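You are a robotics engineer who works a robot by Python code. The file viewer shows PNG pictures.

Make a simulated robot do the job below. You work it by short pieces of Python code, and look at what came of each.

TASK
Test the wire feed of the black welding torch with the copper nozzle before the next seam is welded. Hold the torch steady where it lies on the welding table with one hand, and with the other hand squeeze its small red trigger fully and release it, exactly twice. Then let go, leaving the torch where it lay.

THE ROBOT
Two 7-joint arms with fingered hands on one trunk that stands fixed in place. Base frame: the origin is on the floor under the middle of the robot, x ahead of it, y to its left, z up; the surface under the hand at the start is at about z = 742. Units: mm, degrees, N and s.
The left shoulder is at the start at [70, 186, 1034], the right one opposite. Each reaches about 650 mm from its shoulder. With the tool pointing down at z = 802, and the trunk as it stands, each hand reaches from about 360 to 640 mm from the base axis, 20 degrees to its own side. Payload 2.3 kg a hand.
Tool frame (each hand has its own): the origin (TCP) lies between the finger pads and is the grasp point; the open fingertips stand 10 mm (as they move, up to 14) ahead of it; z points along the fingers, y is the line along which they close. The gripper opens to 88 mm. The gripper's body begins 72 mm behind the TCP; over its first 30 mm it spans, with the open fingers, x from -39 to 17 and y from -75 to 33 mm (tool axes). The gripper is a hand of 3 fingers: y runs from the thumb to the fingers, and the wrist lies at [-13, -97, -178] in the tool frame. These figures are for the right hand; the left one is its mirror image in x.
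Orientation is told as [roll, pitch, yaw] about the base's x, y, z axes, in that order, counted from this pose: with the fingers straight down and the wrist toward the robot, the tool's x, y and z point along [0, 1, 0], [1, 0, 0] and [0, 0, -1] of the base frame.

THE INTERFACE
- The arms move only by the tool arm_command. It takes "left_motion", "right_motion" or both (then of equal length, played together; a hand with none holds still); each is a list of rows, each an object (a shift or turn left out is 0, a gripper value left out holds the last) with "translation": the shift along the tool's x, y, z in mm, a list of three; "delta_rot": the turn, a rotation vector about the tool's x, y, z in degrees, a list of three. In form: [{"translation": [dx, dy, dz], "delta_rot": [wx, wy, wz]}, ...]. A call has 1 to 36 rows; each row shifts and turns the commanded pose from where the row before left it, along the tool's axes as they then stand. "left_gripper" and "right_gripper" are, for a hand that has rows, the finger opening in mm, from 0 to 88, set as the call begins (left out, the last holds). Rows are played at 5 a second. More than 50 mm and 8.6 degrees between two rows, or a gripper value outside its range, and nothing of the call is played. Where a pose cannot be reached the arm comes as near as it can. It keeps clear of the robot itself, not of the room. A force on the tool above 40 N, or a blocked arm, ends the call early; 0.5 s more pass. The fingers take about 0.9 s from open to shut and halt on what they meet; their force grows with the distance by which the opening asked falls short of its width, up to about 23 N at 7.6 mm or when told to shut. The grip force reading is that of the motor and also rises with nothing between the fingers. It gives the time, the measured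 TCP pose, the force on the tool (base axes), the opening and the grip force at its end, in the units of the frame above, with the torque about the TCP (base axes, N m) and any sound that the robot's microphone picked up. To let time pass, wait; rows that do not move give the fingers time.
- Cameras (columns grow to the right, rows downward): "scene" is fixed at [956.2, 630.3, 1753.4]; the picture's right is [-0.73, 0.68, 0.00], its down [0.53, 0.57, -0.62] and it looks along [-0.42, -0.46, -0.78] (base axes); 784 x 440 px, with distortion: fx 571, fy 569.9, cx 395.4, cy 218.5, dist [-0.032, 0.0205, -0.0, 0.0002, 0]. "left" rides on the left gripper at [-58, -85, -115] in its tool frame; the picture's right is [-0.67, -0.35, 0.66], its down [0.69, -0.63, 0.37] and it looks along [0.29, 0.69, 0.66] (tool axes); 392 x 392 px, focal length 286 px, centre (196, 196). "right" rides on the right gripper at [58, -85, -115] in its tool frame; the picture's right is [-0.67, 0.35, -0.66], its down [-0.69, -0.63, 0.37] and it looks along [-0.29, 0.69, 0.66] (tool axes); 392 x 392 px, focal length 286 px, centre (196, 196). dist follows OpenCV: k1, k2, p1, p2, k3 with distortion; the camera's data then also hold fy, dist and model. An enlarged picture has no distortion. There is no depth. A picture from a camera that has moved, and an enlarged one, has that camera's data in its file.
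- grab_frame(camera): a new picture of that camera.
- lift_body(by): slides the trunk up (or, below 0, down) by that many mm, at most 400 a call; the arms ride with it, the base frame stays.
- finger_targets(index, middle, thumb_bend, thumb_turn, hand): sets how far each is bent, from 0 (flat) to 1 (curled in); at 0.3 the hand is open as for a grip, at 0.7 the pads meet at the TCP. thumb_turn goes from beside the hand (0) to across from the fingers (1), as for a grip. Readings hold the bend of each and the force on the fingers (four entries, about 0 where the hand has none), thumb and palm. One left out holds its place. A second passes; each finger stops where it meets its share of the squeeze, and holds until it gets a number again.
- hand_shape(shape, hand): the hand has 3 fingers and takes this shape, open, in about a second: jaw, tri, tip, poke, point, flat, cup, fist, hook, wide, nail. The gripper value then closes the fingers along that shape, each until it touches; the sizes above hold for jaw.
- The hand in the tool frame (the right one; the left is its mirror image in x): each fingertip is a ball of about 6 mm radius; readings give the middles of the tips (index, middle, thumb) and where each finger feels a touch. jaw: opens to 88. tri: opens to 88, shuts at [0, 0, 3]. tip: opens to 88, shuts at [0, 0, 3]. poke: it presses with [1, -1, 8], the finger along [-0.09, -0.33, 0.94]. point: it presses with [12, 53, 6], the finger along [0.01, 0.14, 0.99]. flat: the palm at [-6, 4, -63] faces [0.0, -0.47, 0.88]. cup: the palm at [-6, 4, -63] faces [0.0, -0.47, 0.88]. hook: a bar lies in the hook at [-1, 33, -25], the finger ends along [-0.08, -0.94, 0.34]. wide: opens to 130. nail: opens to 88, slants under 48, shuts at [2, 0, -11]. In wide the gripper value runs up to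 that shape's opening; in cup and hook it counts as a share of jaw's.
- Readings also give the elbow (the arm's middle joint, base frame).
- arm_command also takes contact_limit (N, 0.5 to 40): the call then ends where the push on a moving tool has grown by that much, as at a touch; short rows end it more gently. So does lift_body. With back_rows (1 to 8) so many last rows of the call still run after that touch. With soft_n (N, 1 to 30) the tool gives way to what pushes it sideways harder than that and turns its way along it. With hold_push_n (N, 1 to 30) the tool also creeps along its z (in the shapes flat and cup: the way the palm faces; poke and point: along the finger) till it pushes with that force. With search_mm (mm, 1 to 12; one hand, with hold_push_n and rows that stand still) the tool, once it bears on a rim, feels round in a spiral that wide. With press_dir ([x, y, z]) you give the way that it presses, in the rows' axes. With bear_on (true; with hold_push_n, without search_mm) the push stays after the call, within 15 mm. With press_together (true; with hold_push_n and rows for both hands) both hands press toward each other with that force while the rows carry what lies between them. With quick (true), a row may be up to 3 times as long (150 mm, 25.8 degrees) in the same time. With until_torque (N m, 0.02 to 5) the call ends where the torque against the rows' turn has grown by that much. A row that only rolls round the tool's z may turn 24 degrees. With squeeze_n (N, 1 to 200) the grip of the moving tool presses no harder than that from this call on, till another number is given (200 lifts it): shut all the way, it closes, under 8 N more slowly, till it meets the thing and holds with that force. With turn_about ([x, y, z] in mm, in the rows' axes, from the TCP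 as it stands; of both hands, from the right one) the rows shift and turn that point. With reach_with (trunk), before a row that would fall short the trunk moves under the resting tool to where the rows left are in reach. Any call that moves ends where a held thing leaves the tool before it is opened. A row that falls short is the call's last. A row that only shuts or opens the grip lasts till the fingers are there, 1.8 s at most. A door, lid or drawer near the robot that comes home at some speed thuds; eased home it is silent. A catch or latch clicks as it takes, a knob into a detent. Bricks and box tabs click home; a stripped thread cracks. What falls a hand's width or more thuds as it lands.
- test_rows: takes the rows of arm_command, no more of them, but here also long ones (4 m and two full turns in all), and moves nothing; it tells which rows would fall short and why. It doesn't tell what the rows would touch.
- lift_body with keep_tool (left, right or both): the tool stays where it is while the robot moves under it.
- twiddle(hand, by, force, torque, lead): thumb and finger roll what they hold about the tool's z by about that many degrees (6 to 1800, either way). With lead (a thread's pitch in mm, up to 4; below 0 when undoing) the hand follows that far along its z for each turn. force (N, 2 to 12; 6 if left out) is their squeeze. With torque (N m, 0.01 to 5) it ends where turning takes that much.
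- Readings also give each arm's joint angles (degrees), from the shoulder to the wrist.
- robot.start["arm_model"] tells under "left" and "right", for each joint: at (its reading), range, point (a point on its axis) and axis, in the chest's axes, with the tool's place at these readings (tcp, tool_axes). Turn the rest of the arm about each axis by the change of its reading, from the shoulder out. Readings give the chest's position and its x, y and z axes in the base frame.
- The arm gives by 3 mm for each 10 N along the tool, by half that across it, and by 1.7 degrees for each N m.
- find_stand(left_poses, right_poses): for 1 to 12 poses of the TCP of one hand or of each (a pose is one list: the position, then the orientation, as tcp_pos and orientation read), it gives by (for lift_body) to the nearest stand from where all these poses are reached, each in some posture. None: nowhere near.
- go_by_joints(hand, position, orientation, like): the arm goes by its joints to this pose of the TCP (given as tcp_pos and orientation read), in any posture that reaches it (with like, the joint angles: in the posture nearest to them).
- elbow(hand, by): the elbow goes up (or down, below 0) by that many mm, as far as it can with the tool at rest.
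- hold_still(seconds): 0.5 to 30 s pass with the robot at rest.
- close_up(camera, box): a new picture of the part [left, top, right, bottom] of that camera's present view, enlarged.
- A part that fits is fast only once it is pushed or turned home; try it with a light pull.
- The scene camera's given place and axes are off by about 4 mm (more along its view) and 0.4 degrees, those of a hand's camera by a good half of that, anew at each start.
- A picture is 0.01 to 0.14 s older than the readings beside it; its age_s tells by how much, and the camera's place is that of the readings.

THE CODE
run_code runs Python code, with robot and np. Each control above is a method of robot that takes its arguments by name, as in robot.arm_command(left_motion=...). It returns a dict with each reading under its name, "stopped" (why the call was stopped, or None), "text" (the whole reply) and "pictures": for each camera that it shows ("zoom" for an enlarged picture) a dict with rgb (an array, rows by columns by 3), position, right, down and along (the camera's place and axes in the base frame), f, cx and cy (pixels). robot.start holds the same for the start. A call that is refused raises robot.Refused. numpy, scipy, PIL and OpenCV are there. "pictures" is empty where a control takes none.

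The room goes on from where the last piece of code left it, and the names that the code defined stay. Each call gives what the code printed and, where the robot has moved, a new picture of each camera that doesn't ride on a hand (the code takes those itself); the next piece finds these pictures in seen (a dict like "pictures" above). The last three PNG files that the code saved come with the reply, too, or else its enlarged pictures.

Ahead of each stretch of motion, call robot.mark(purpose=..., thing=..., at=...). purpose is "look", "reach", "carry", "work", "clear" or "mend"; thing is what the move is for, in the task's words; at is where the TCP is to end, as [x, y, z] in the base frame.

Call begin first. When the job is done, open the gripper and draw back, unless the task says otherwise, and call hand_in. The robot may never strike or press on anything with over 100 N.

Request:
begin()

```text
The code runs in /workdir/runs/start0.
time: 0.0
left_tcp_pos: [372.1, 217.8, 911.4]
left_orientation: [0.0, 0.1, 0.0]
left_ft_force: [-0.1, -0.9, -0.1]
left_wrist_torque: [0.02, 0.04, 0.01]
left_gripper_width: 87.5
left_grasp_force: 0.1
left_shape: jaw
left_bend: [0.3, 0.3, 0.3, 0.97]
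left_finger forces: [0.0, 0.0, 0.0, 0.0, 0.0, 0.0]
left_fingertips: [[-5.0, 48.2, 1.9], [8.7, 50.3, 3.2], [0.3, -50.3, 1.0]]
left_joint angles: [169.5, 8.9, -8.8, 134.4, -11.6, 2.8, -0.9]
left_elbow: [134.2, 225.6, 1252.9]
right_tcp_pos: [439.0, -148.8, 1037.6]
right_orientation: [0.0, 0.0, 0.0]
right_ft_force: [0.1, -0.1, -0.1]
right_wrist_torque: [-0.02, 0.0, 0.0]
right_gripper_width: 87.5
right_grasp_force: 0.2
right_shape: jaw
right_bend: [0.3, 0.3, 0.3, 0.97]
right_finger forces: [0.0, 0.0, 0.0, 0.1, 0.0, 0.0]
right_fingertips: [[4.8, 49.6, 1.4], [-9.6, 50.8, 3.3], [-0.4, -49.7, 0.8]]
right_joint angles: [157.4, 29.7, 41.3, 97.6, 116.0, 57.4, -131.2]
right_elbow: [166.2, -287.4, 1215.3]
trunk travel left (down, up): [-592.0, 248.0]
chest position: [3.9, -1.0, 1034.6]
chest axes: [[1.0, 0.0, -0.0038], [0.0, 1.0, 0.0], [0.0038, 0.0, 1.0]]
at 0 s; pictures: scene
```

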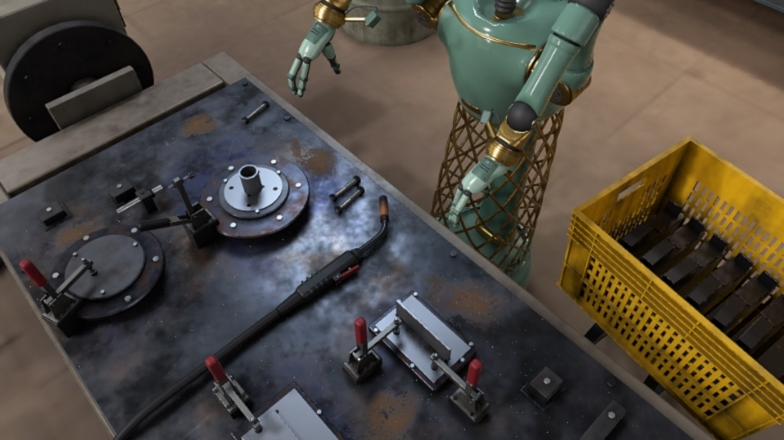

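```python
from PIL import Image
import json
print(robot.start.keys())
print(robot.start['arm_model'])
r=robot.close_up(camera='scene', box=[270,180,410,320])
z=r['pictures']['zoom']; print({k:v for k,v in z.items() if k!='rgb'}, z['rgb'].shape)
Image.fromarray(z['rgb']).save('z1.png'); z1=z
L=robot.grab_frame(camera='left')['pictures']['left']
R=robot.grab_frame(camera='right')['pictures']['right']
Image.fromarray(L['rgb']).resize((784,784)).save('l.png')
Image.fromarray(R['rgb']).resize((784,784)).save('r.png')
print({k:v for k,v in L.items() if k!='rgb'})
print({k:v for k,v in R.items() if k!='rgb'})
print({k:v for k,v in robot.start['pictures']['scene'].items() if k!='rgb'})
```

```text
dict_keys(['stopped', 'text', 'time', 'left_tcp_pos', 'left_orientation', 'left_ft_force', 'left_wrist_torque', 'left_gripper_width', 'left_grasp_force', 'left_shape', 'left_bend', 'left_finger forces', 'left_fingertips', 'left_joint angles', 'left_elbow', 'right_tcp_pos', 'right_orientation', 'right_ft_force', 'right_wrist_torque', 'right_gripper_width', 'right_grasp_force', 'right_shape', 'right_bend', 'right_finger forces', 'right_fingertips', 'right_joint angles', 'right_elbow', 'trunk travel left (down, up)', 'chest position', 'chest axes', 'pictures', 'arm_model'])
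{'left': {'at': [169.47, 8.95, -8.81, 134.45, -11.63, 2.83, -0.91], 'range': [[-66.0, 170.0], [-23.0, 147.0], [-147.0, 147.0], [2.0, 144.0], [-164.0, 164.0], [-115.0, 115.0], [-172.0, 172.0]], 'point': [[66.1, 132.2, 0.0], [66.1, 186.0, 0.0], [78.2, 196.7, 66.7], [128.8, 225.1, 217.7], [185.7, 230.0, 174.8], [267.1, 229.9, 56.5], [300.5, 229.9, 12.8]], 'axis': [[0.0, -1.0, 0.0], [-0.9838, 0.0, 0.179], [-0.1768, -0.1556, -0.9719], [-0.1783, 0.9762, -0.1238], [-0.5672, 0.0009, 0.8236], [0.0126, -0.9999, 0.0098], [-0.6071, 0.0001, 0.7946]], 'slides': [False, False, False, False, False, False, False], 'tcp': [365.2, 217.2, -120.7], 'tool_axes': [[0.0, 1.0, -0.0002], [1.0, 0.0, 0.0066], [0.0066, -0.0002, -1.0]]}, 'right': {'at': [157.44, 29.67, 41.3, 97.63, 116.02, 57.44, -131.2], 'range': [[-66.0, 170.0], [-23.0, 147.0], [-147.0, 147.0], [2.0, 144.0], [-164.0, 164.0], [-115.0, 115.0], [-172.0, 172.0]], 'point': [[66.1, -132.2, 0.0], [66.1, -185.9, 0.0], [88.7, -219.9, 55.1], [160.5, -286.0, 184.2], [222.5, -252.7, 196.5], [332.7, -161.6, 183.5], [366.1, -161.6, 139.8]], 'axis': [[0.0, -1.0, 0.0], [0.9249, 0.0, -0.3802], [0.3303, -0.495, 0.8036], [-0.469, 0.6528, 0.5949], [0.768, 0.6341, -0.0904], [-0.5977, 0.6588, -0.4568], [0.6072, 0.0001, -0.7945]], 'slides': [False, False, False, False, False, False, False], 'tcp': [430.8, -148.9, 6.4], 'tool_axes': [[0.0001, 1.0, 0.0001], [1.0, -0.0001, 0.0068], [0.0068, 0.0001, -1.0]]}}
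{'position': array([ 956.2,  630.3, 1753.4]), 'right': array([-0.7326,  0.6807,  0.    ]), 'down': array([ 0.5334,  0.5741, -0.6212]), 'along': array([-0.4228, -0.4551, -0.7837]), 'f': 1800.8, 'cx': 567.2, 'cy': 121.8, 'age_s': 0.083} (443, 784, 3)
{'position': array([ 287.5,  160.2, 1025.2]), 'right': array([-0.35  , -0.6688, -0.6559]), 'down': array([-0.6292,  0.6866, -0.3643]), 'along': array([ 0.694 ,  0.2852, -0.661 ]), 'f': 285.7, 'cx': 196.0, 'cy': 196.0, 'age_s': 0.038}
{'position': array([ 353.5,  -89.6, 1152.6]), 'right': array([ 0.3487, -0.669 ,  0.6564]), 'down': array([-0.6293, -0.6861, -0.365 ]), 'along': array([ 0.6945, -0.2858, -0.6603]), 'f': 285.7, 'cx': 196.0, 'cy': 196.0, 'age_s': 0.035}
{'position': array([ 956.2,  630.3, 1753.4]), 'right': array([-0.7326,  0.6807,  0.    ]), 'down': array([ 0.5334,  0.5741, -0.6212]), 'along': array([-0.4228, -0.4551, -0.7837]), 'f': 571.0, 'cx': 395.4, 'cy': 218.5, 'fy': 569.9, 'dist': array([-0.032 ,  0.0205, -0.    ,  0.0002,  0.    ]), 'model': 'radial', 'age_s': 0.083}
at 0 s; pictures: z1.png, l.png, r.png
```

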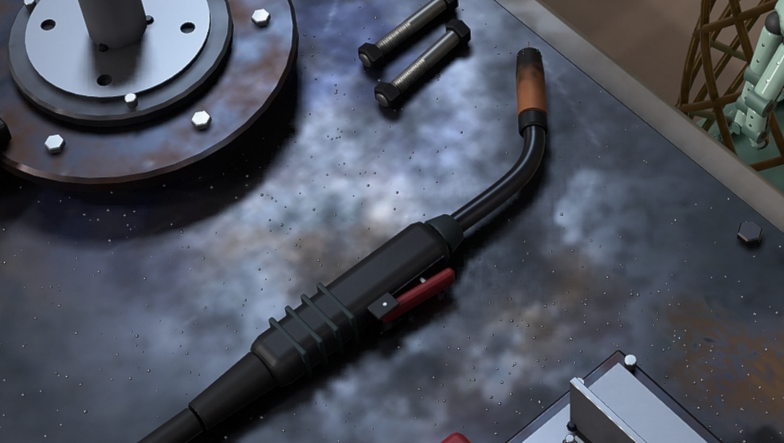

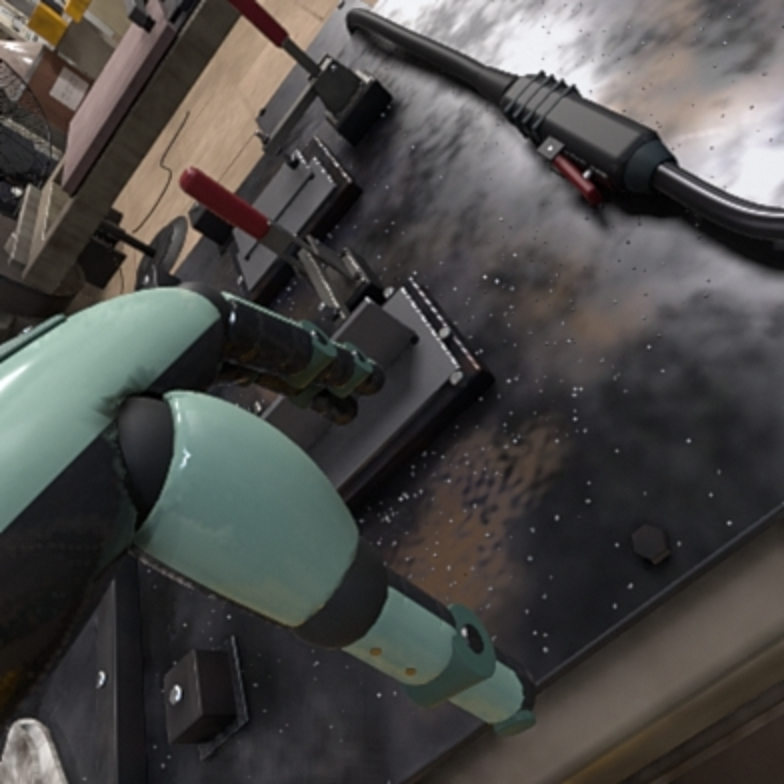

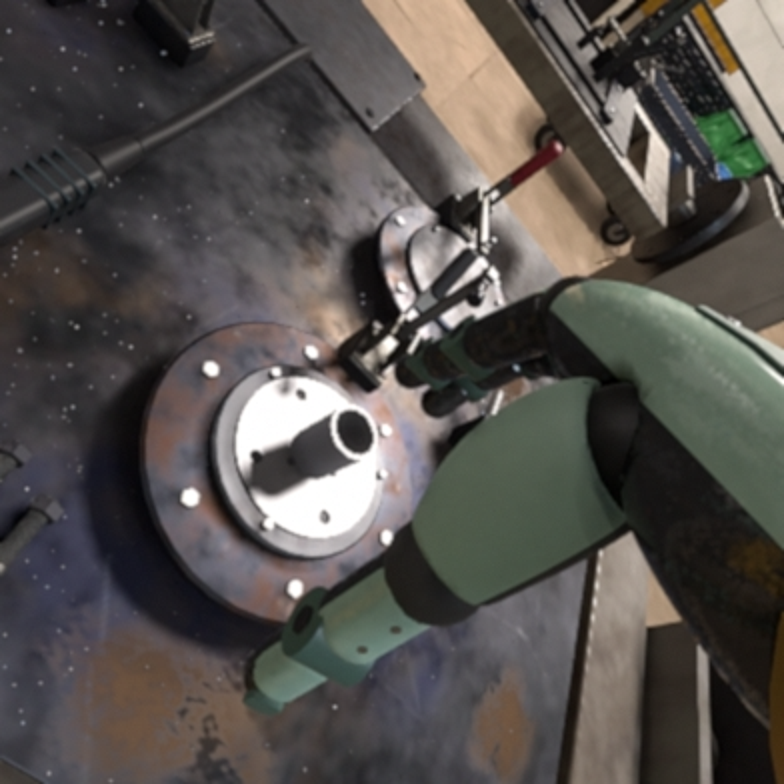

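```python
z2=robot.close_up(camera='scene', box=[285,240,385,310])['pictures']['zoom']
Image.fromarray(z2['rgb']).save('z2.png')
z3=robot.close_up(camera='left', box=[240,20,350,130])['pictures']['zoom']
Image.fromarray(z3['rgb']).save('z3.png')
z4=robot.close_up(camera='right', box=[0,50,90,140])['pictures']['zoom']
Image.fromarray(z4['rgb']).save('z4.png')
for z in (z2,z3,z4): print({k:v for k,v in z.items() if k!='rgb'}, z['rgb'].shape)
```

```text
{'position': array([ 956.2,  630.3, 1753.4]), 'right': array([-0.7326,  0.6807,  0.    ]), 'down': array([ 0.5334,  0.5741, -0.6212]), 'along': array([-0.4228, -0.4551, -0.7837]), 'f': 3599.5, 'cx': 773.5, 'cy': -135.7, 'age_s': 0.083} (443, 784, 3)
{'position': array([ 287.5,  160.2, 1025.2]), 'right': array([-0.35  , -0.6688, -0.6559]), 'down': array([-0.6292,  0.6866, -0.3643]), 'along': array([ 0.694 ,  0.2852, -0.661 ]), 'f': 1018.2, 'cx': -156.8, 'cy': 627.2, 'age_s': 0.038} (392, 392, 3)
{'position': array([ 353.5,  -89.6, 1152.6]), 'right': array([ 0.3487, -0.669 ,  0.6564]), 'down': array([-0.6293, -0.6861, -0.365 ]), 'along': array([ 0.6945, -0.2858, -0.6603]), 'f': 1244.5, 'cx': 853.7, 'cy': 635.9, 'age_s': 0.035} (392, 392, 3)
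at 0 s; pictures: z2.png, z3.png, z4.png
```

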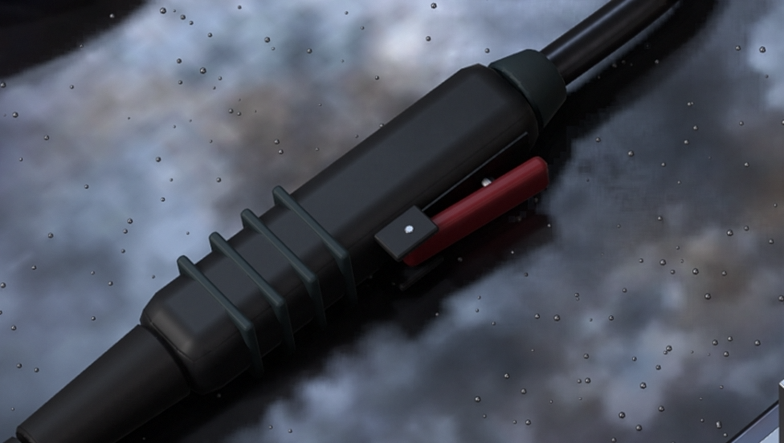

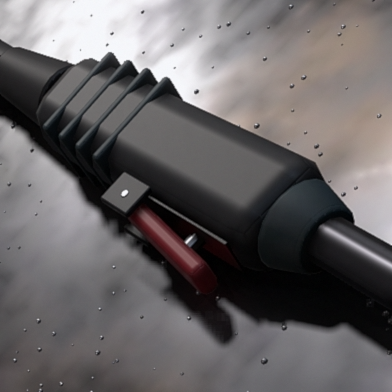

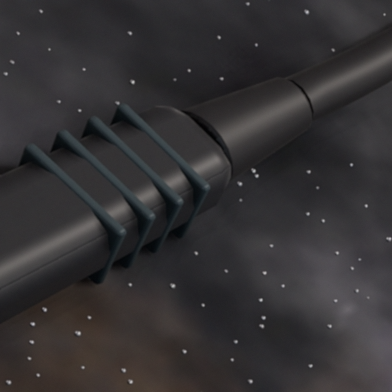

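```python
def ray(c,u,v):
    d=c['along']+c['right']*(u-c['cx'])/c['f']+c['down']*(v-c['cy'])/c.get('fy',c['f'])
    return np.array(c['position'],float), d/np.linalg.norm(d)
def tri(*obs):
    A=np.zeros((3,3));b=np.zeros(3);rs=[]
    for c,u,v in obs:
        p,d=ray(c,u,v);M=np.eye(3)-np.outer(d,d);A+=M;b+=M@p;rs.append((p,M))
    x=np.linalg.solve(A,b)
    return x.round(1),[round(float(np.linalg.norm(M@(x-p))),1) for p,M in rs]
def onz(c,u,v,z):
    p,d=ray(c,u,v);return (p+d*(z-p[2])/d[2]).round(1)
def proj(c,X):
    d=np.array(X,float)-c['position'];w=d@c['along']
    return np.array([c['cx']+c['f']*(d@c['right'])/w,c['cy']+c.get('fy',c['f'])*(d@c['down'])/w])
print('pivot pin',tri((z2,409,229),(z3,124,193)))
print('plunger',tri((z2,486,182),(z3,191,240)))
print('trigger tip',tri((z2,543,170),(z3,208,283)))
print('neck start',tri((z2,555,68),(z3,325,243)))
# rib corners: top on trigger side
for a,b in [((345,257),(96,157)),((311,279),(78,148)),((279,303),(62,137)),((247,328),(46,127))]:
    print('ribL',tri((z2,*a),(z3,*b)))
for a,b,c in [((278,187),(169,78),(30,146)),((247,210),(147,70),(62,132)),((214,234),(128,61),(93,118)),((182,257),(110,53),(123,105))]:
    print('ribR',tri((z2,*a),(z3,*b)))
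for a,b in [((278,187),(121,230)),((247,210),(152,215)),((214,234),(180,200)),((182,257),(207,185))]:
    print('ribR sr',tri((z2,*a),(z4,*b)))
for a,b in [((345,257),(30,146)),((311,279),(62,132)),((279,303),(93,118)),((247,328),(123,105))]:
    print('ribL sr',tri((z2,*a),(z4,*b)))
Image.fromarray(z3['rgb']).resize((1176,1176),Image.LANCZOS).save('z3b.png')
Image.fromarray(z2['rgb']).resize((1568,886),Image.LANCZOS).save('z2b.png')
```

```text
pivot pin (array([613.1,  87.8, 767.2]), [0.2, 0.2])
plunger (array([579.5,  86.3, 757.7]), [0.7, 0.7])
trigger tip (array([561.5,  94.1, 754.7]), [0.9, 0.9])
neck start (array([533. ,  66.8, 758.1]), [0.4, 0.4])
ribL (array([636. ,  83.5, 770.6]), [0.2, 0.2])
ribL (array([649.2,  83.4, 770.6]), [0.5, 0.5])
ribL (array([662.1,  83.2, 770.6]), [0.2, 0.2])
ribL (array([675.2,  83.3, 770.7]), [0.1, 0.1])
ribR (array([635.2,  47.6, 770.5]), [0.3, 0.3])
ribR (array([648.2,  48.3, 771.2]), [0.2, 0.2])
ribR (array([661.6,  48.2, 771.2]), [0.3, 0.3])
ribR (array([674.5,  48.3, 771.4]), [0.3, 0.3])
ribR sr (array([636.8,  47.5, 772.3]), [1.7, 1.7])
ribR sr (array([649.8,  47.4, 772.3]), [2.1, 2.1])
ribR sr (array([663. ,  47.4, 772.1]), [2.0, 2.0])
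ribR sr (array([676. ,  47.5, 772.5]), [2.0, 2.0])
ribL sr (array([637.3,  82.7, 771.3]), [1.7, 1.7])
ribL sr (array([650.3,  82.3, 771.7]), [1.4, 1.4])
ribL sr (array([663.4,  82.4, 771.8]), [1.5, 1.5])
ribL sr (array([676.5,  82.5, 771.7]), [1.7, 1.7])
at 0 s; pictures: z3b.png, z2b.png
```

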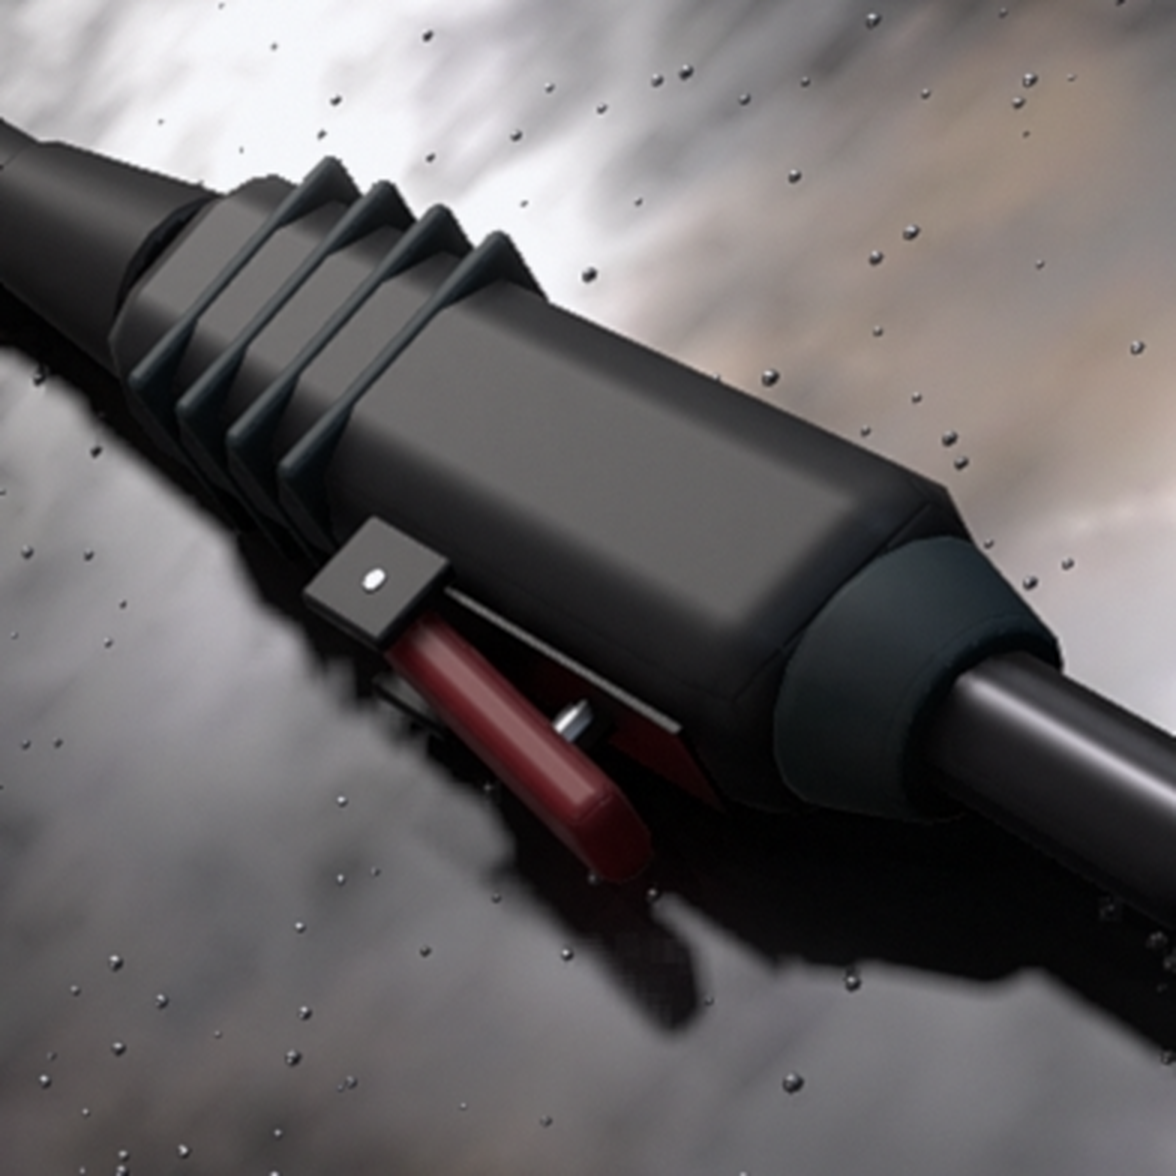

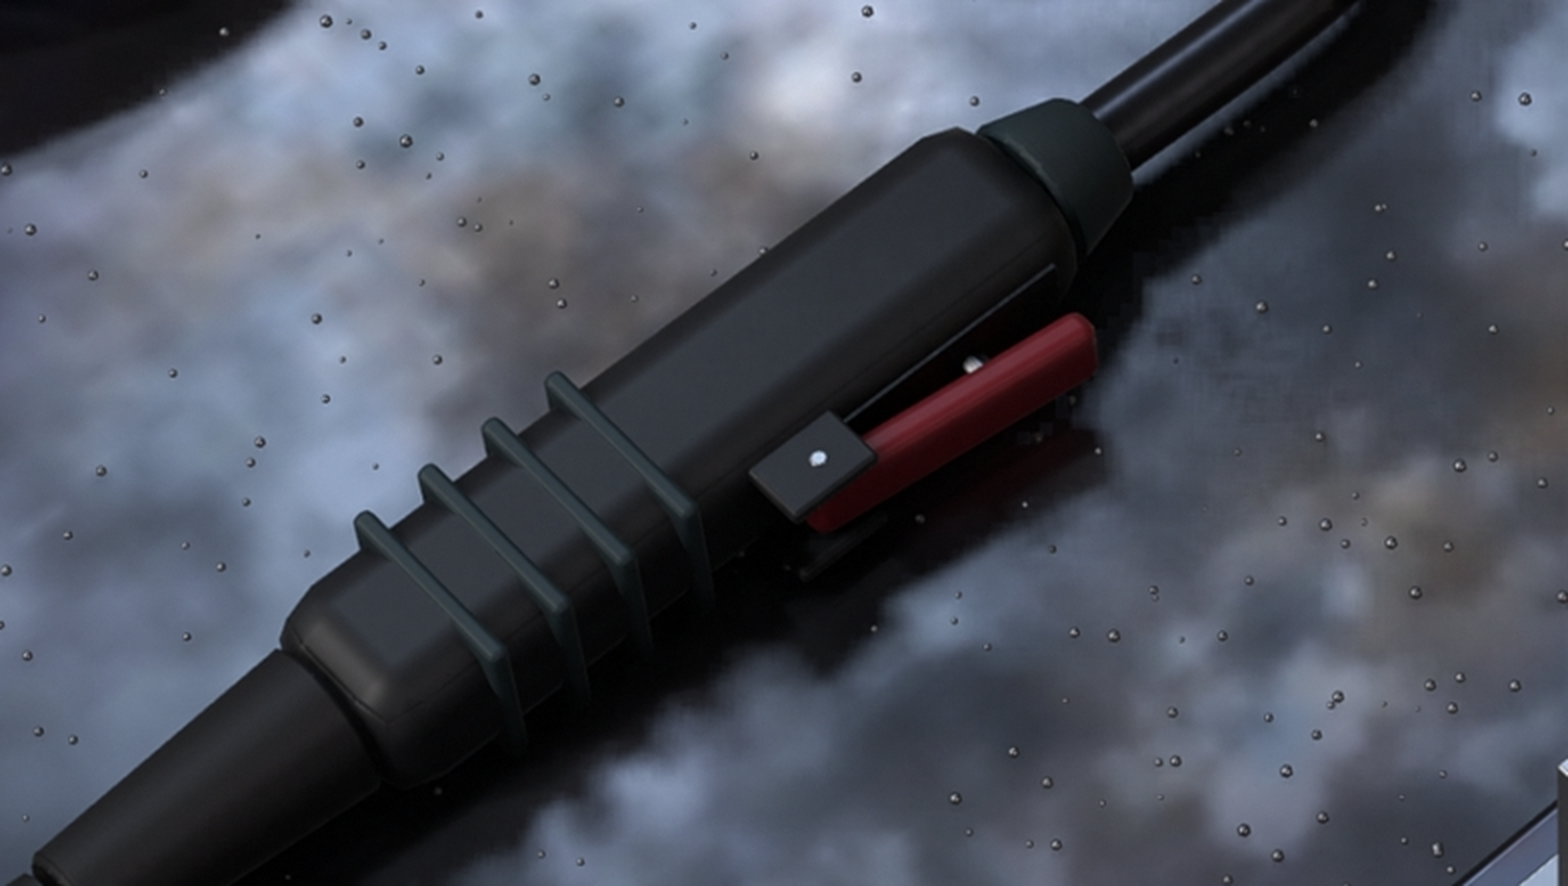

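```python
z5=robot.close_up(camera='scene', box=[330,270,510,430])['pictures']['zoom']
Image.fromarray(z5['rgb']).save('z5.png')
z6=robot.close_up(camera='scene', box=[260,0,400,110])['pictures']['zoom']
Image.fromarray(z6['rgb']).save('z6.png')
z7=robot.close_up(camera='scene', box=[420,100,570,240])['pictures']['zoom']
Image.fromarray(z7['rgb']).save('z7.png')
for n,p in dict(collar=(457,220),neck1=(490,200),neck2=(520,176),neck3=(533,150),noz0=(532,120),noztip=(529,52)).items(): print(n,onz(z1,*p,756))
for n,p in dict(b1=(368,55),b2=(385,93),b3=(458,32),flangeedge=(298,50),fl2=(230,148),fl3=(100,183)).items(): print(n,onz(z1,*p,750))
print('edge',onz(z1,497,0,741),onz(z1,784,232,741))
print('bolt',tri((z1,749,232),(L,325,271.5)))
```

```text
collar [530.6  62.5 756. ]
neck1 [503.2  65.1 756. ]
neck2 [474.5  63.9 756. ]
neck3 [452.7  53.3 756. ]
noz0 [435.2  33.  756. ]
noztip [394.3 -15.4 756. ]
b1 [479.3 -97.5 750. ]
b2 [493.  -61.1 750. ]
b3 [416.4 -69.5 750. ]
flangeedge [ 513.9 -136.2  750. ]
fl2 [604.5 -96.5 750. ]
fl3 [ 688.6 -132.9  750. ]
edge [368.8 -80.1 741. ] [366.8 213.8 741. ]
bolt (array([386.5, 201.9, 746.7]), [2.2, 2.2])
at 0 s; pictures: z5.png, z6.png, z7.png
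```

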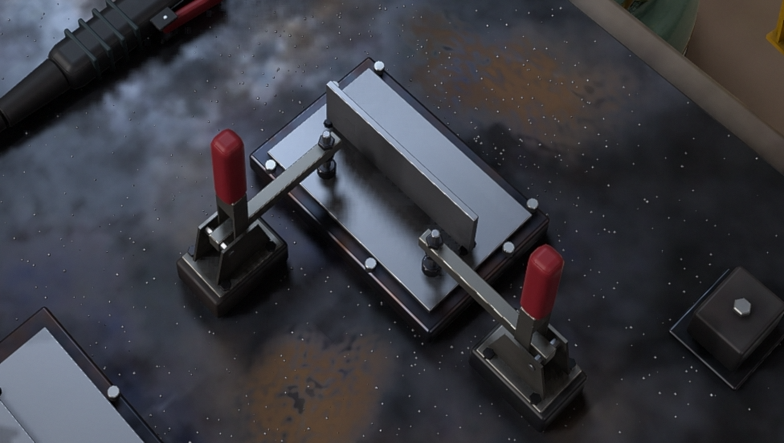

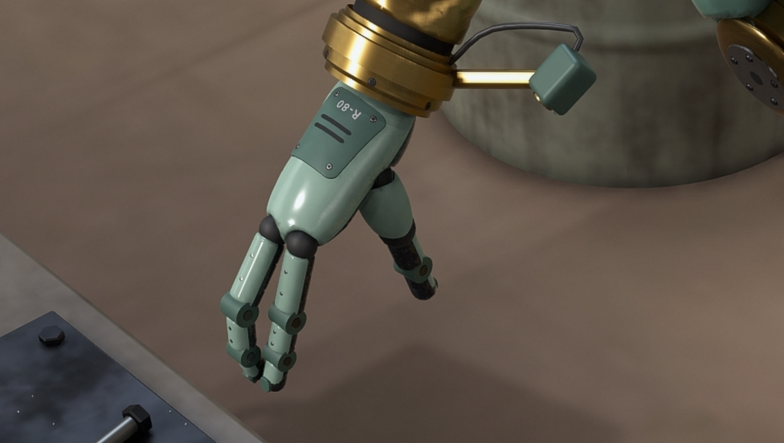

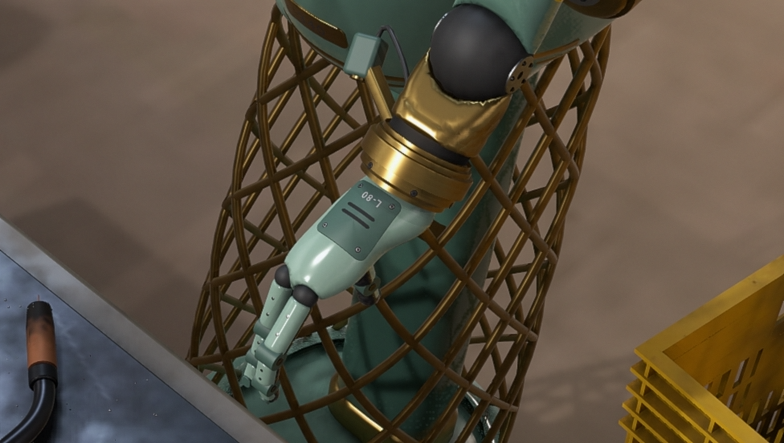

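```python
from scipy.spatial.transform import Rotation as Rot
from PIL import ImageDraw
R0=np.array([[0,1,0],[1,0,0],[0,0,-1]],float).T
def ori2R(o): return Rot.from_euler('xyz',o,degrees=True).as_matrix()@R0
def R2ori(Rm): return Rot.from_matrix(Rm@R0.T).as_euler('xyz',degrees=True)
AM=robot.start['arm_model']
def fk(h,q):
    m=AM[h];Rm=np.eye(3);t=np.zeros(3);pts=[]
    for i in range(7):
        p=np.array(m['point'][i]);a=np.array(m['axis'][i]);a=a/np.linalg.norm(a)
        pts.append(Rm@p+t)
        Ri=Rot.from_rotvec(a*np.radians(q[i]-m['at'][i])).as_matrix()
        t=Rm@(p-Ri@p)+t;Rm=Rm@Ri
    return Rm@np.array(m['tcp'])+t, Rm@np.array(m['tool_axes']).T, np.array(pts)
for e in (2,10,20,30,40):
    q=list(AM['left']['at']);q[3]=e
    _,_,pts=fk('left',q);print(e,np.linalg.norm(pts[5]-pts[1]))
# hand model, right hand, tool coords: (a,b,r)
def handcaps(h,open_=88):
    w=open_/2+6
    C=[((-13,-97,-178),(-13,-75,-149),34),((-13,-60,-129),(-13,-58,-126),38),
       ((-6,-40,-105),(-2,8,-75),22),
       ((11,18,-68),(8,20+0.62*w,-28),9),((8,20+0.62*w,-28),(5,w,3),8),
       ((-14,18,-68),(-12,20+0.62*w,-28),9),((-12,20+0.62*w,-28),(-9,w,3),8),
       ((0,-28,-80),(0,-15-0.55*w,-45),16),((0,-15-0.55*w,-45),(0,-w,1),9),
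       ((62,-92,-122),(62,-92,-122),20),((10,-70,-122),(58,-88,-122),7)]
    s=np.array([1 if h=='right' else -1,1,1])
    return [(np.array(a)*s,np.array(b)*s,r) for a,b,r in C]
def overlay(c,h,p,Rm,name,op=88):
    im=Image.fromarray(c['rgb']).copy();d=ImageDraw.Draw(im)
    for a,b,r in handcaps(h,op):
        for t in np.linspace(0,1,4):
            X=p+Rm@(a+(b-a)*t);u=proj(c,X);rr=r*c['f']/((X-c['position'])@c['along'])
            d.ellipse([u[0]-rr,u[1]-rr,u[0]+rr,u[1]+rr],outline=(255,0,0))
    im.save(name)
S=robot.start
overlay(z6,'right',np.array(S['right_tcp_pos']),ori2R(S['right_orientation']),'o1.png')
overlay(z7,'left',np.array(S['left_tcp_pos']),ori2R(S['left_orientation']),'o2.png')
print('plate corners',[onz(z5,*p,752) for p in [(368,58),(251,155),(430,332),(549,216)]])
print('upright',tri((z5,333,84),(L,208,170)),onz(z5,475,217,800))
print('clamp1 top',tri((z5,227,138),(L,94,89)))
print(proj(L,[700,200,860]))
```

```text
2 440.68155776528135
10 442.284768656138
20 441.26344707424965
30 436.88913087756515
40 429.19527248693925
plate corners [array([520.6, 209.2, 752. ]), array([636.5, 210.2, 752. ]), array([635.4, 387.3, 752. ]), array([516.7, 385.2, 752. ])]
upright (array([564.6, 226.9, 782.4]), [6.6, 6.6]) [573.9 364.4 800. ]
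clamp1 top (array([691.2, 261.3, 914.5]), [1.1, 1.1])
[152.01077237  75.18417975]
at 0 s; pictures: o1.png, o2.png
```

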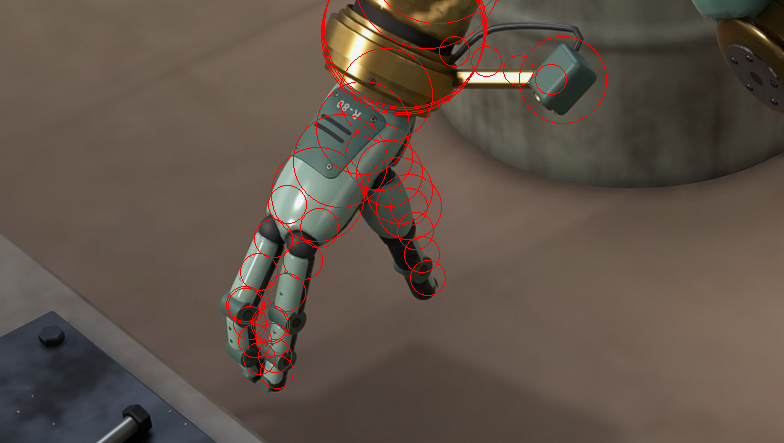

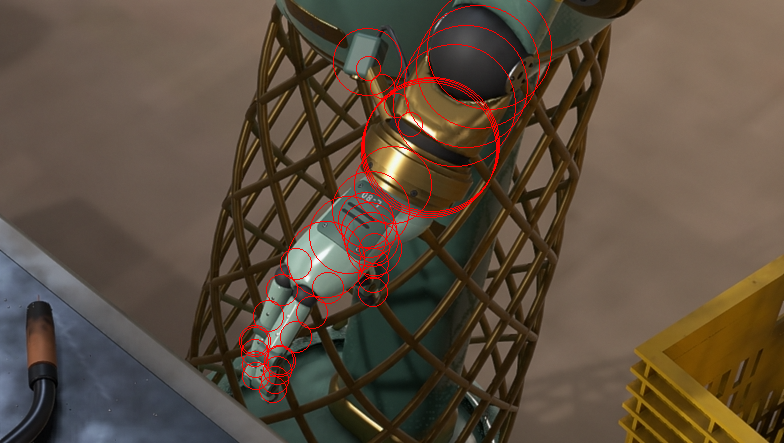

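```python
from scipy.optimize import minimize, differential_evolution
def mkR(h,dev,roll,tilt):
    # closing axis along base y, turned by dev about z (thumb toward robot >0), rolled (wrist up >0), then tilted about closing axis (fingers forward)
    s=1 if h=='right' else -1
    B=ori2R([0,0,s*(90-dev)])
    y=B[:,1]
    fwd=np.cross(y,[0,0,1])*s
    B=Rot.from_rotvec(fwd*np.radians(-s*roll)).as_matrix()@B
    y=B[:,1]
    return Rot.from_rotvec(y*np.radians(-s*tilt)).as_matrix()@B
def spheres(h,p,Rm,op):
    P=[];Rr=[];I=[]
    for i,(a,b,r) in enumerate(handcaps(h,op)):
        n=max(1,int(np.linalg.norm(b-a)/10)+1)
        for t in np.linspace(0,1,n): P.append(p+Rm@(a+(b-a)*t));Rr.append(r);I.append(i)
    return np.array(P),np.array(Rr),np.array(I)
def wrist(h,p,Rm): return p+Rm@np.array([-13 if h=='right' else 13,-97,-178])
def boxd(P,lo,hi): return np.linalg.norm(np.maximum(0,np.maximum(np.array(lo)-P,P-np.array(hi))),axis=1)
def envclear(P,Rr,I):
    m=~np.isin(I,[4,6,8])
    d=[(P[m,2]-Rr[m]-742).min(), (boxd(P,[515,205,700],[640,390,765])-Rr).min(), (boxd(P,[565,222,700],[585,370,805])-Rr).min(),
       (boxd(P,[410,-110,700],[500,-55,762])-Rr).min(),(boxd(P,[500,-330,700],[740,-96,760])-Rr).min()]
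    return min(d)
def evalp(pl,ol,pr,orr,zs,opl=62,opr=70):
    RL=mkR('left',*ol);RR=mkR('right',*orr)
    A=spheres('left',pl,RL,opl);B=spheres('right',pr,RR,opr)
    D=np.linalg.norm(A[0][:,None]-B[0][None],axis=2)-A[1][:,None]-B[1][None]
    dl=np.linalg.norm(wrist('left',pl,RL)-[70,185,zs]);dr=np.linalg.norm(wrist('right',pr,RR)-[70,-187,zs])
    return D.min(),envclear(*A),envclear(*B),dl,dr
print(mkR('left',0,0,30).round(2),mkR('right',0,10,30).round(2))
def costA(v,xh,xs):
    c,e1,e2,dl,dr=evalp(np.array([xh,65.5,760]),v[0:3],np.array([xs,70,760]),v[3:6],v[6],opl=50)
    return -min(c,e1,e2)+3*max(0,dl-436)+3*max(0,dr-436)
for xh in (632,645,655):
    r=differential_evolution(costA,[(-20,20),(-15,15),(0,70)]*2+[(820,1034)],args=(xh,568),maxiter=40,popsize=10,seed=0,tol=1e-3,polish=False)
    v=r.x;print(xh,v.round(0),np.round(evalp(np.array([xh,65.5,760]),v[0:3],np.array([568,70,760]),v[3:6],v[6],opl=50),1))
print('B',np.round(evalp(np.array([570,70,760]),(5,0,28),np.array([500,66,760]),(5,0,35),930,70,45),1))
```

```text
[[ 0.87  0.    0.5 ]
 [ 0.   -1.    0.  ]
 [ 0.5   0.   -0.87]] [[-0.87  0.    0.5 ]
 [-0.09  0.98 -0.15]
 [-0.49 -0.17 -0.85]]
632 [ 15. -11.  37. -18.   5.  49. 900.] [ 19.5  31.1  17.1 435.9 426.4]
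645 [ 15. -11.  44. -20.   6.  51. 881.] [ 15.5  25.4  15.2 435.7 424.7]
655 [  8.   0.  55. -17.  10.  56. 879.] [ 10.5  16.2  10.4 435.7 412.3]
B [ 22.9  30.   27.3 420.5 369.4]
at 0 s; pictures: none, as the robot has not moved
```

```python
z8=robot.close_up(camera='left', box=[260,55,325,120])['pictures']['zoom']
Image.fromarray(z8['rgb']).resize((1176,1176),Image.LANCZOS).save('z8.png')
print({k:v for k,v in z8.items() if k!='rgb'})
for a,b in [((832,412),(376,517)),((877,455),(447,560)),((750,472),(304,594)),((797,518),(378,643))]:
    print('bracket',tri((z2,a[0]/2,a[1]/2),(z3,b[0]/3,b[1]/3)))
print('plate end',tri((z2,1053/2,266/2),(z3,678/3,728/3)))
print('trig tip top',tri((z2,1080/2,320/2),(z3,595/3,805/3)))
# spatter on the table
def segd(P,a,b):
    a=np.array(a,float);b=np.array(b,float);t=np.clip((P-a)@(b-a)/((b-a)@(b-a)),0,1);return np.linalg.norm(P-a-t[:,None]*(b-a),axis=1)
def torchclear(P,Rr,I,h):
    m=~np.isin(I,[4,6,8])
    d=[(boxd(P[m],[556,56,750],[688,75,763])-8-Rr[m]).min(),(segd(P,[535,66,756],[470,65,756])-8-Rr).min(),(segd(P,[470,65,756],[394,-15,756])-12-Rr).min()]
    if h=='left': d.append((boxd(P,[558,80,745],[622,96,768])-Rr).min()+6)
    return min(d)
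def full(v,xh,xs=568):
    pl=np.array([xh,65.5,760]);pr=np.array([xs,70,760])
    c,e1,e2,dl,dr=evalp(pl,v[0:3],pr,v[3:6],v[6],opl=50,opr=64)
    t1=torchclear(*spheres('left',pl,mkR('left',*v[0:3]),34),'left');t2=torchclear(*spheres('right',pr,mkR('right',*v[3:6]),42),'right')
    return c,e1,e2,t1,t2,dl,dr
def costA(v,xh):
    c,e1,e2,t1,t2,dl,dr=full(v,xh)
    return -min(c,e1,e2,t1+5,t2+5)+3*max(0,dl-436)+3*max(0,dr-436)
for xh in (642,648,655):
    r=differential_evolution(costA,[(-15,15),(-10,10),(0,70),(-6,6),(-5,8),(20,60),(820,1034)],args=(xh,),maxiter=40,popsize=10,seed=0,tol=1e-3,polish=False)
    v=r.x;print(xh,v.round(0),np.round(full(v,xh),1))
```

```text
{'position': array([ 287.5,  160.2, 1025.2]), 'right': array([-0.35  , -0.6688, -0.6559]), 'down': array([-0.6292,  0.6866, -0.3643]), 'along': array([ 0.694 ,  0.2852, -0.661 ]), 'f': 1723.2, 'cx': -386.0, 'cy': 850.3, 'age_s': 0.038}
bracket (array([608.8,  85.6, 775.7]), [1.3, 1.3])
bracket (array([604.6,  86.3, 764.4]), [5.2, 5.2])
bracket (array([623.1,  88.8, 768.4]), [5.2, 5.2])
bracket (array([618.8,  89.4, 755.5]), [1.4, 1.4])
plate end (array([559.5,  83.3, 763.6]), [0.3, 0.3])
trig tip top (array([562.4,  93.9, 761.8]), [0.6, 0.6])
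642 [  6.  10.  52.  -1.   4.  59. 898.] [ 12.7  13.   13.6   6.3   7.8 436.  391.5]
648 [  7.  10.  55.  -3.   5.  59. 897.] [ 10.7  11.6  10.8   4.6  13.3 436.  393. ]
655 [  4.  10.  60.  -4.   7.  60. 878.] [  7.5   9.4  10.7   2.6  13.4 436.  393.2]
at 0 s; pictures: z8.png
```

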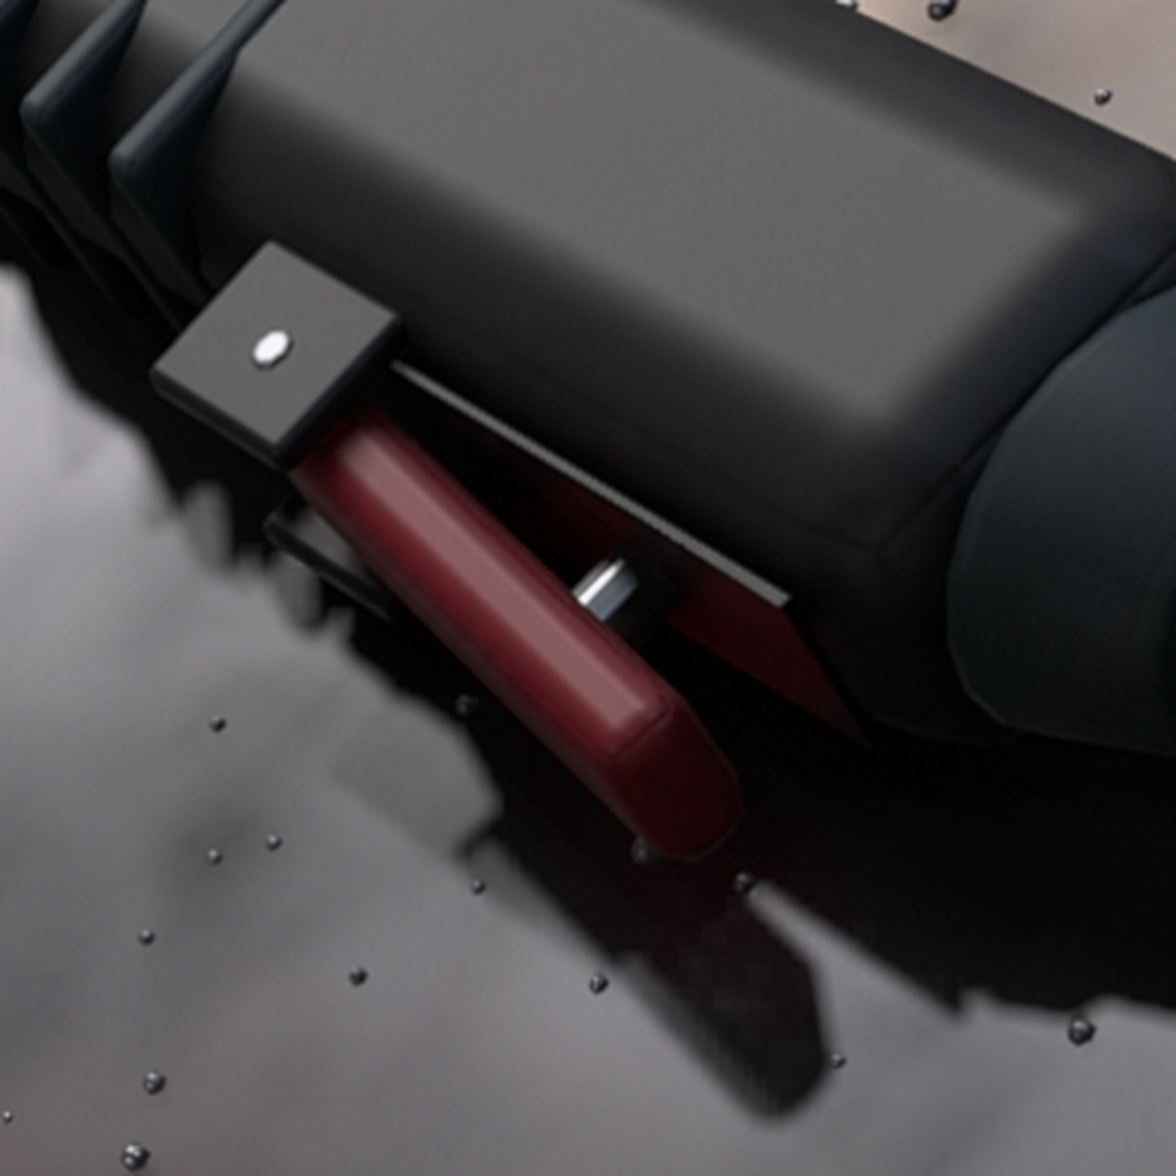

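```python
for a,b in [((832,412),(447,560)),((877,455),(378,643)),((750,472),(376,517)),((797,518),(304,594))]:
    print('bracket',tri((z2,a[0]/2,a[1]/2),(z3,b[0]/3,b[1]/3)))
from scipy.spatial.transform import Slerp
def rows_from(poses):
    out=[]
    for (p0,A),(p1,B) in zip(poses[:-1],poses[1:]):
        out.append({'translation':(A.T@(p1-p0)).tolist(),'delta_rot':np.degrees(Rot.from_matrix(A.T@B).as_rotvec()).tolist()})
    return out
def lin(a,b,n):
    s=Slerp([0,1],Rot.from_matrix([a[1],b[1]]))
    return [(a[0]+(b[0]-a[0])*t,s(t).as_matrix()) for t in np.linspace(0,1,n+1)]
def cur(r,h): return np.array(r[h+'_tcp_pos'],float),ori2R(r[h+'_orientation'])
def test(pl,ol,pr,orr,dz):
    up=np.array([0,0,dz])
    l=lin(cur(S,'left'),(np.array(pl)+up,mkR('left',*ol)),18);r=lin(cur(S,'right'),(np.array(pr)+up,mkR('right',*orr)),18)
    t=robot.test_rows(left_motion=rows_from(l),right_motion=rows_from(r));print(t['text']);print('---')
test([643,65.5,760],(6,10,52),[568,70,760],(-1,4,58),136)
test([570,70,760],(5,0,28),[502,66,760],(5,0,35),60)
```

```text
bracket (array([605.5,  81.8, 766.5]), [0.1, 0.1])
bracket (array([605.3,  93.3, 765.9]), [0.2, 0.2])
bracket (array([622.4,  81.4, 765.8]), [0.1, 0.1])
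bracket (array([622.4,  93.4, 766. ]), [0.1, 0.1])
every row is in reach
left fingertips at the last pose, as now bent (base frame): [[646.0, 18.0, 882.0], [655.0, 16.0, 893.0], [638.0, 114.0, 904.0]]
right fingertips at the last pose, as now bent (base frame): [[565.0, 118.0, 887.0], [573.0, 120.0, 898.0], [568.0, 20.0, 899.0]]
---
every row is in reach
left fingertips at the last pose, as now bent (base frame): [[570.0, 20.0, 816.0], [583.0, 20.0, 822.0], [565.0, 119.0, 819.0]]
right fingertips at the last pose, as now bent (base frame): [[502.0, 115.0, 815.0], [514.0, 115.0, 823.0], [497.0, 16.0, 819.0]]
---
at 0 s; pictures: scene
```

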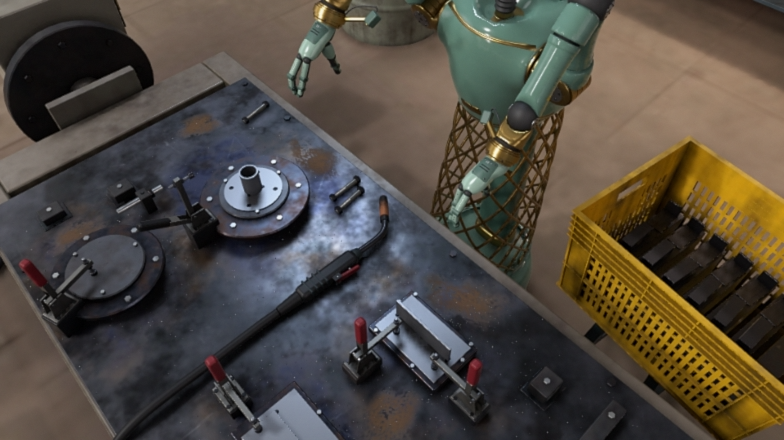

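```python
def toolcam(c,h,r,mirror):
    p,Rm=cur(r,h);M=np.diag([-1,1,1]) if mirror else np.eye(3)
    o=dict(c);o['position']=M@Rm.T@(c['position']-p)
    for k in('right','down','along'):o[k]=M@Rm.T@c[k]
    return o
a6=toolcam(z6,'right',S,False);a7=toolcam(z7,'left',S,True);aR=toolcam(R,'right',S,False)
for n,a,b in [('iMCP',(301,245),(284,276)),('mMCP',(268,228),(305,294)),('iPIP',(287,322),(263,331)),('mPIP',(238,308),(270,352)),('cuff',(388,68),(416,168)),('cam',(563,80),(362,54)),('R80',(348,107),(376,198))]:
    print(n,tri((a6,*a),(a7,*b)))
for n,a,b in [('iMCP',(301,245),(283,163)),('iPIP',(287,322),(228,179)),('tCMC',(383,178),(308,222)),('tMCP',(398,237),(213,288)),('tIP',(415,270),(163,322)),('tTip',(424,289),(135,342))]:
    print(n,tri((a6,*a),(aR,*b)))
Image.fromarray(z6['rgb'][:,180:640]).resize((1380,1329),Image.LANCZOS).save('h1.png')
```

```text
iMCP (array([ 10.9,  28.7, -64.6]), [1.0, 1.0])
mMCP (array([ -8.1,  32.6, -66.9]), [1.9, 1.9])
iPIP (array([ 10.3,  42.4, -27. ]), [0.9, 0.9])
mPIP (array([ -7.1,  56.7, -33.8]), [1.9, 1.9])
cuff (array([ -12.1,  -48.6, -114.7]), [2.2, 2.2])
cam (array([  65.7,  -89.5, -125.8]), [1.2, 1.2])
R80 (array([  -8.2,  -20.5, -107.8]), [1.8, 1.8])
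iMCP (array([  6.6,  27. , -60.9]), [0.4, 0.4])
iPIP (array([  6.6,  40.7, -22.8]), [0.3, 0.3])
tCMC (array([  9.7, -21.4, -77.7]), [1.5, 1.5])
tMCP (array([  2.2, -31.3, -35.4]), [1.5, 1.5])
tIP (array([ -0.2, -41.5,  -8.7]), [1.0, 1.0])
tTip (array([ -2.4, -48.3,   8.3]), [0.1, 0.1])
at 0 s; pictures: h1.png
```

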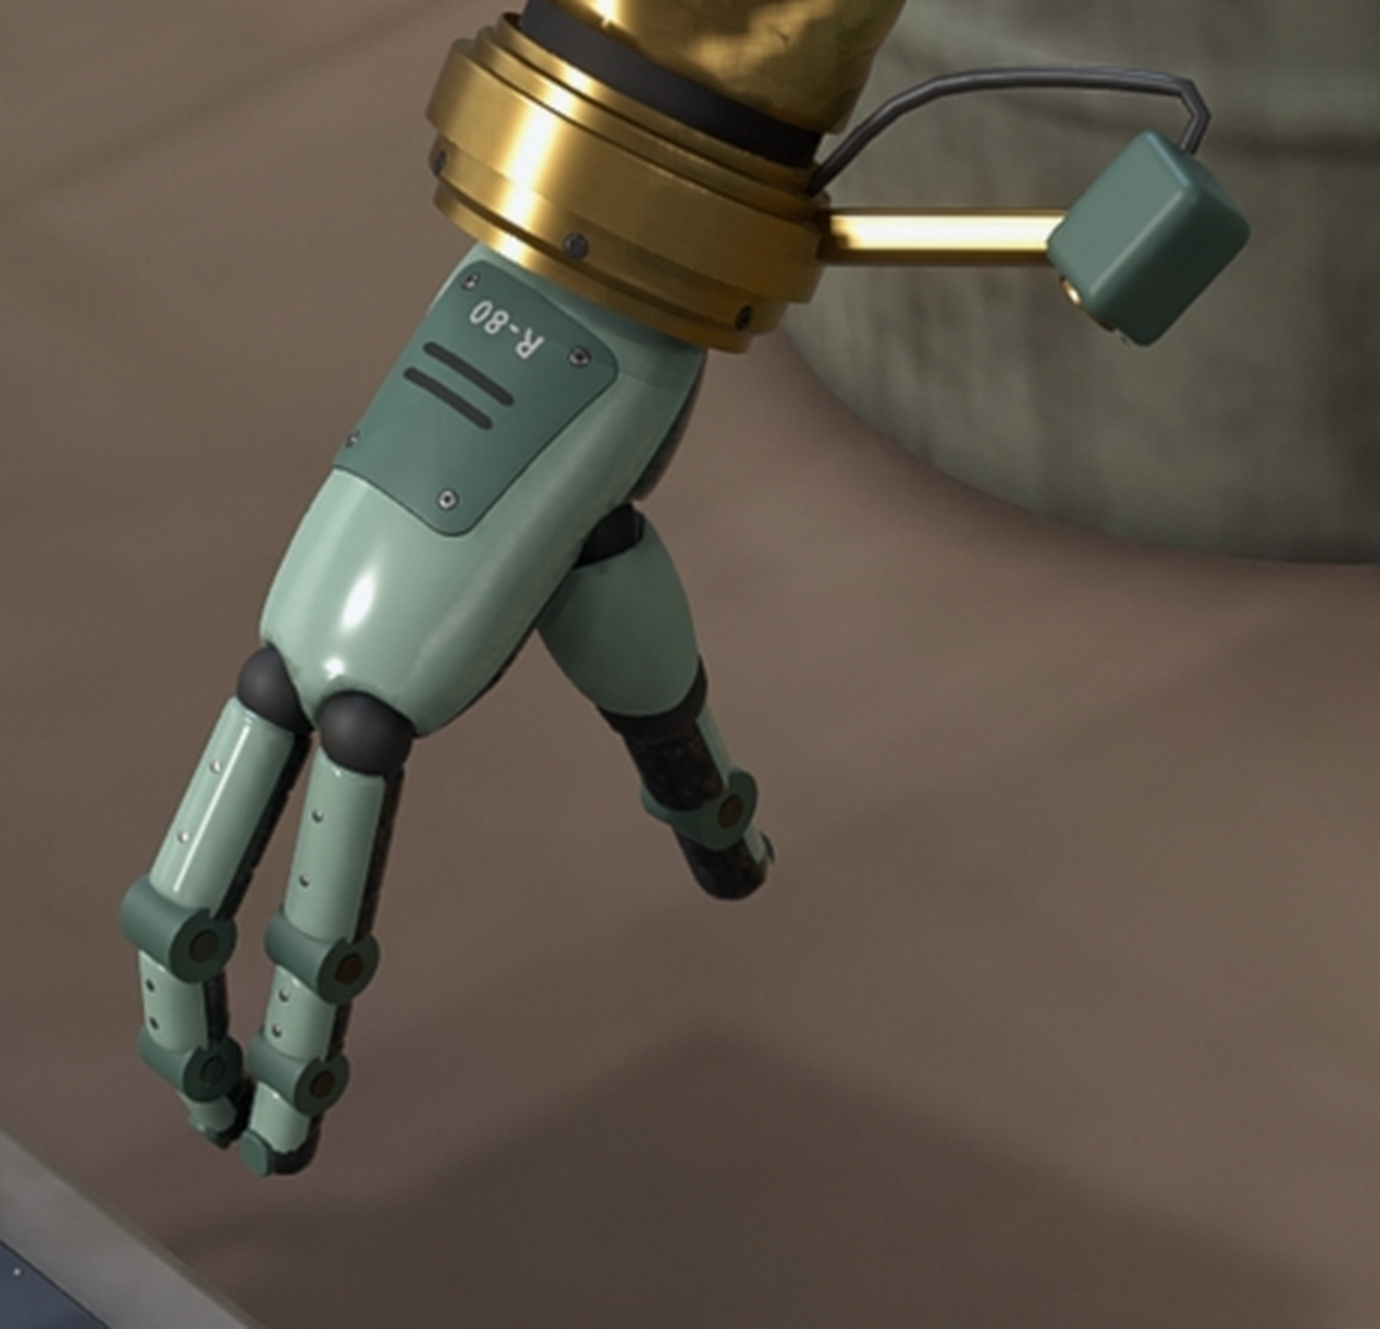

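```python
def handcaps(h,open_=88):
    w=open_/2+6;k=(50-w);zt=2+5*min(1,k/22) if open_>20 else 5
    iP=(7,42-0.25*k,-25+0.1*k);mP=(-11,55-0.25*k,-32+0.15*k);tM=(2,-31+0.3*k,-37)
    C=[((-13,-97,-178),(-13,-75,-149),34),((-13,-56,-124),(-13,-52,-119),37),
       ((3,-35,-98),(8,20,-70),13),
       ((8,27,-63),iP,8.5),(iP,(5,w,zt),7.5),
       ((-11,29,-67),mP,8.5),(mP,(-9,w,zt),7.5),
       ((6,-20,-76),tM,13),(tM,(0,-w,zt),8),
       ((65,-90,-124),(65,-90,-124),18),((10,-62,-122),(58,-88,-122),6),((-20,-35,-98),(-10,22,-72),14)]
    s=np.array([1 if h=='right' else -1,1,1])
    return [(np.array(a)*s,np.array(b)*s,r) for a,b,r in C]
overlay(z6,'right',*cur(S,'right'),'o1.png')
def costA(v,xh):
    c,e1,e2,t1,t2,dl,dr=full(v,xh)
    return -min(c,e1,e2,t1+12,t2+8)+3*max(0,dl-436)+3*max(0,dr-436)+0.1*v[5]+0.05*(abs(v[3])+abs(v[0])+abs(v[1]))
for xh in (640,646,652):
    r=differential_evolution(costA,[(-20,20),(-10,10),(0,70),(-10,6),(-5,8),(20,55),(820,1034)],args=(xh,),maxiter=40,popsize=10,seed=0,tol=1e-3,polish=False)
    v=r.x;print(xh,v.round(0),np.round(full(v,xh),1))
```

```text
640 [  4.  -5.  50. -10.   7.  55. 880.] [ 12.8  21.9  12.8   0.7   6.8 435.4 406.1]
646 [  6.  -6.  51. -10.   8.  55. 870.] [ 11.3  18.2  12.2  -0.7   6.8 435.6 405.9]
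652 [  4.  -2.  56. -10.   7.  55. 877.] [  8.6  12.7  12.4  -1.8   6.8 436.2 406. ]
at 0 s; pictures: o1.png
```

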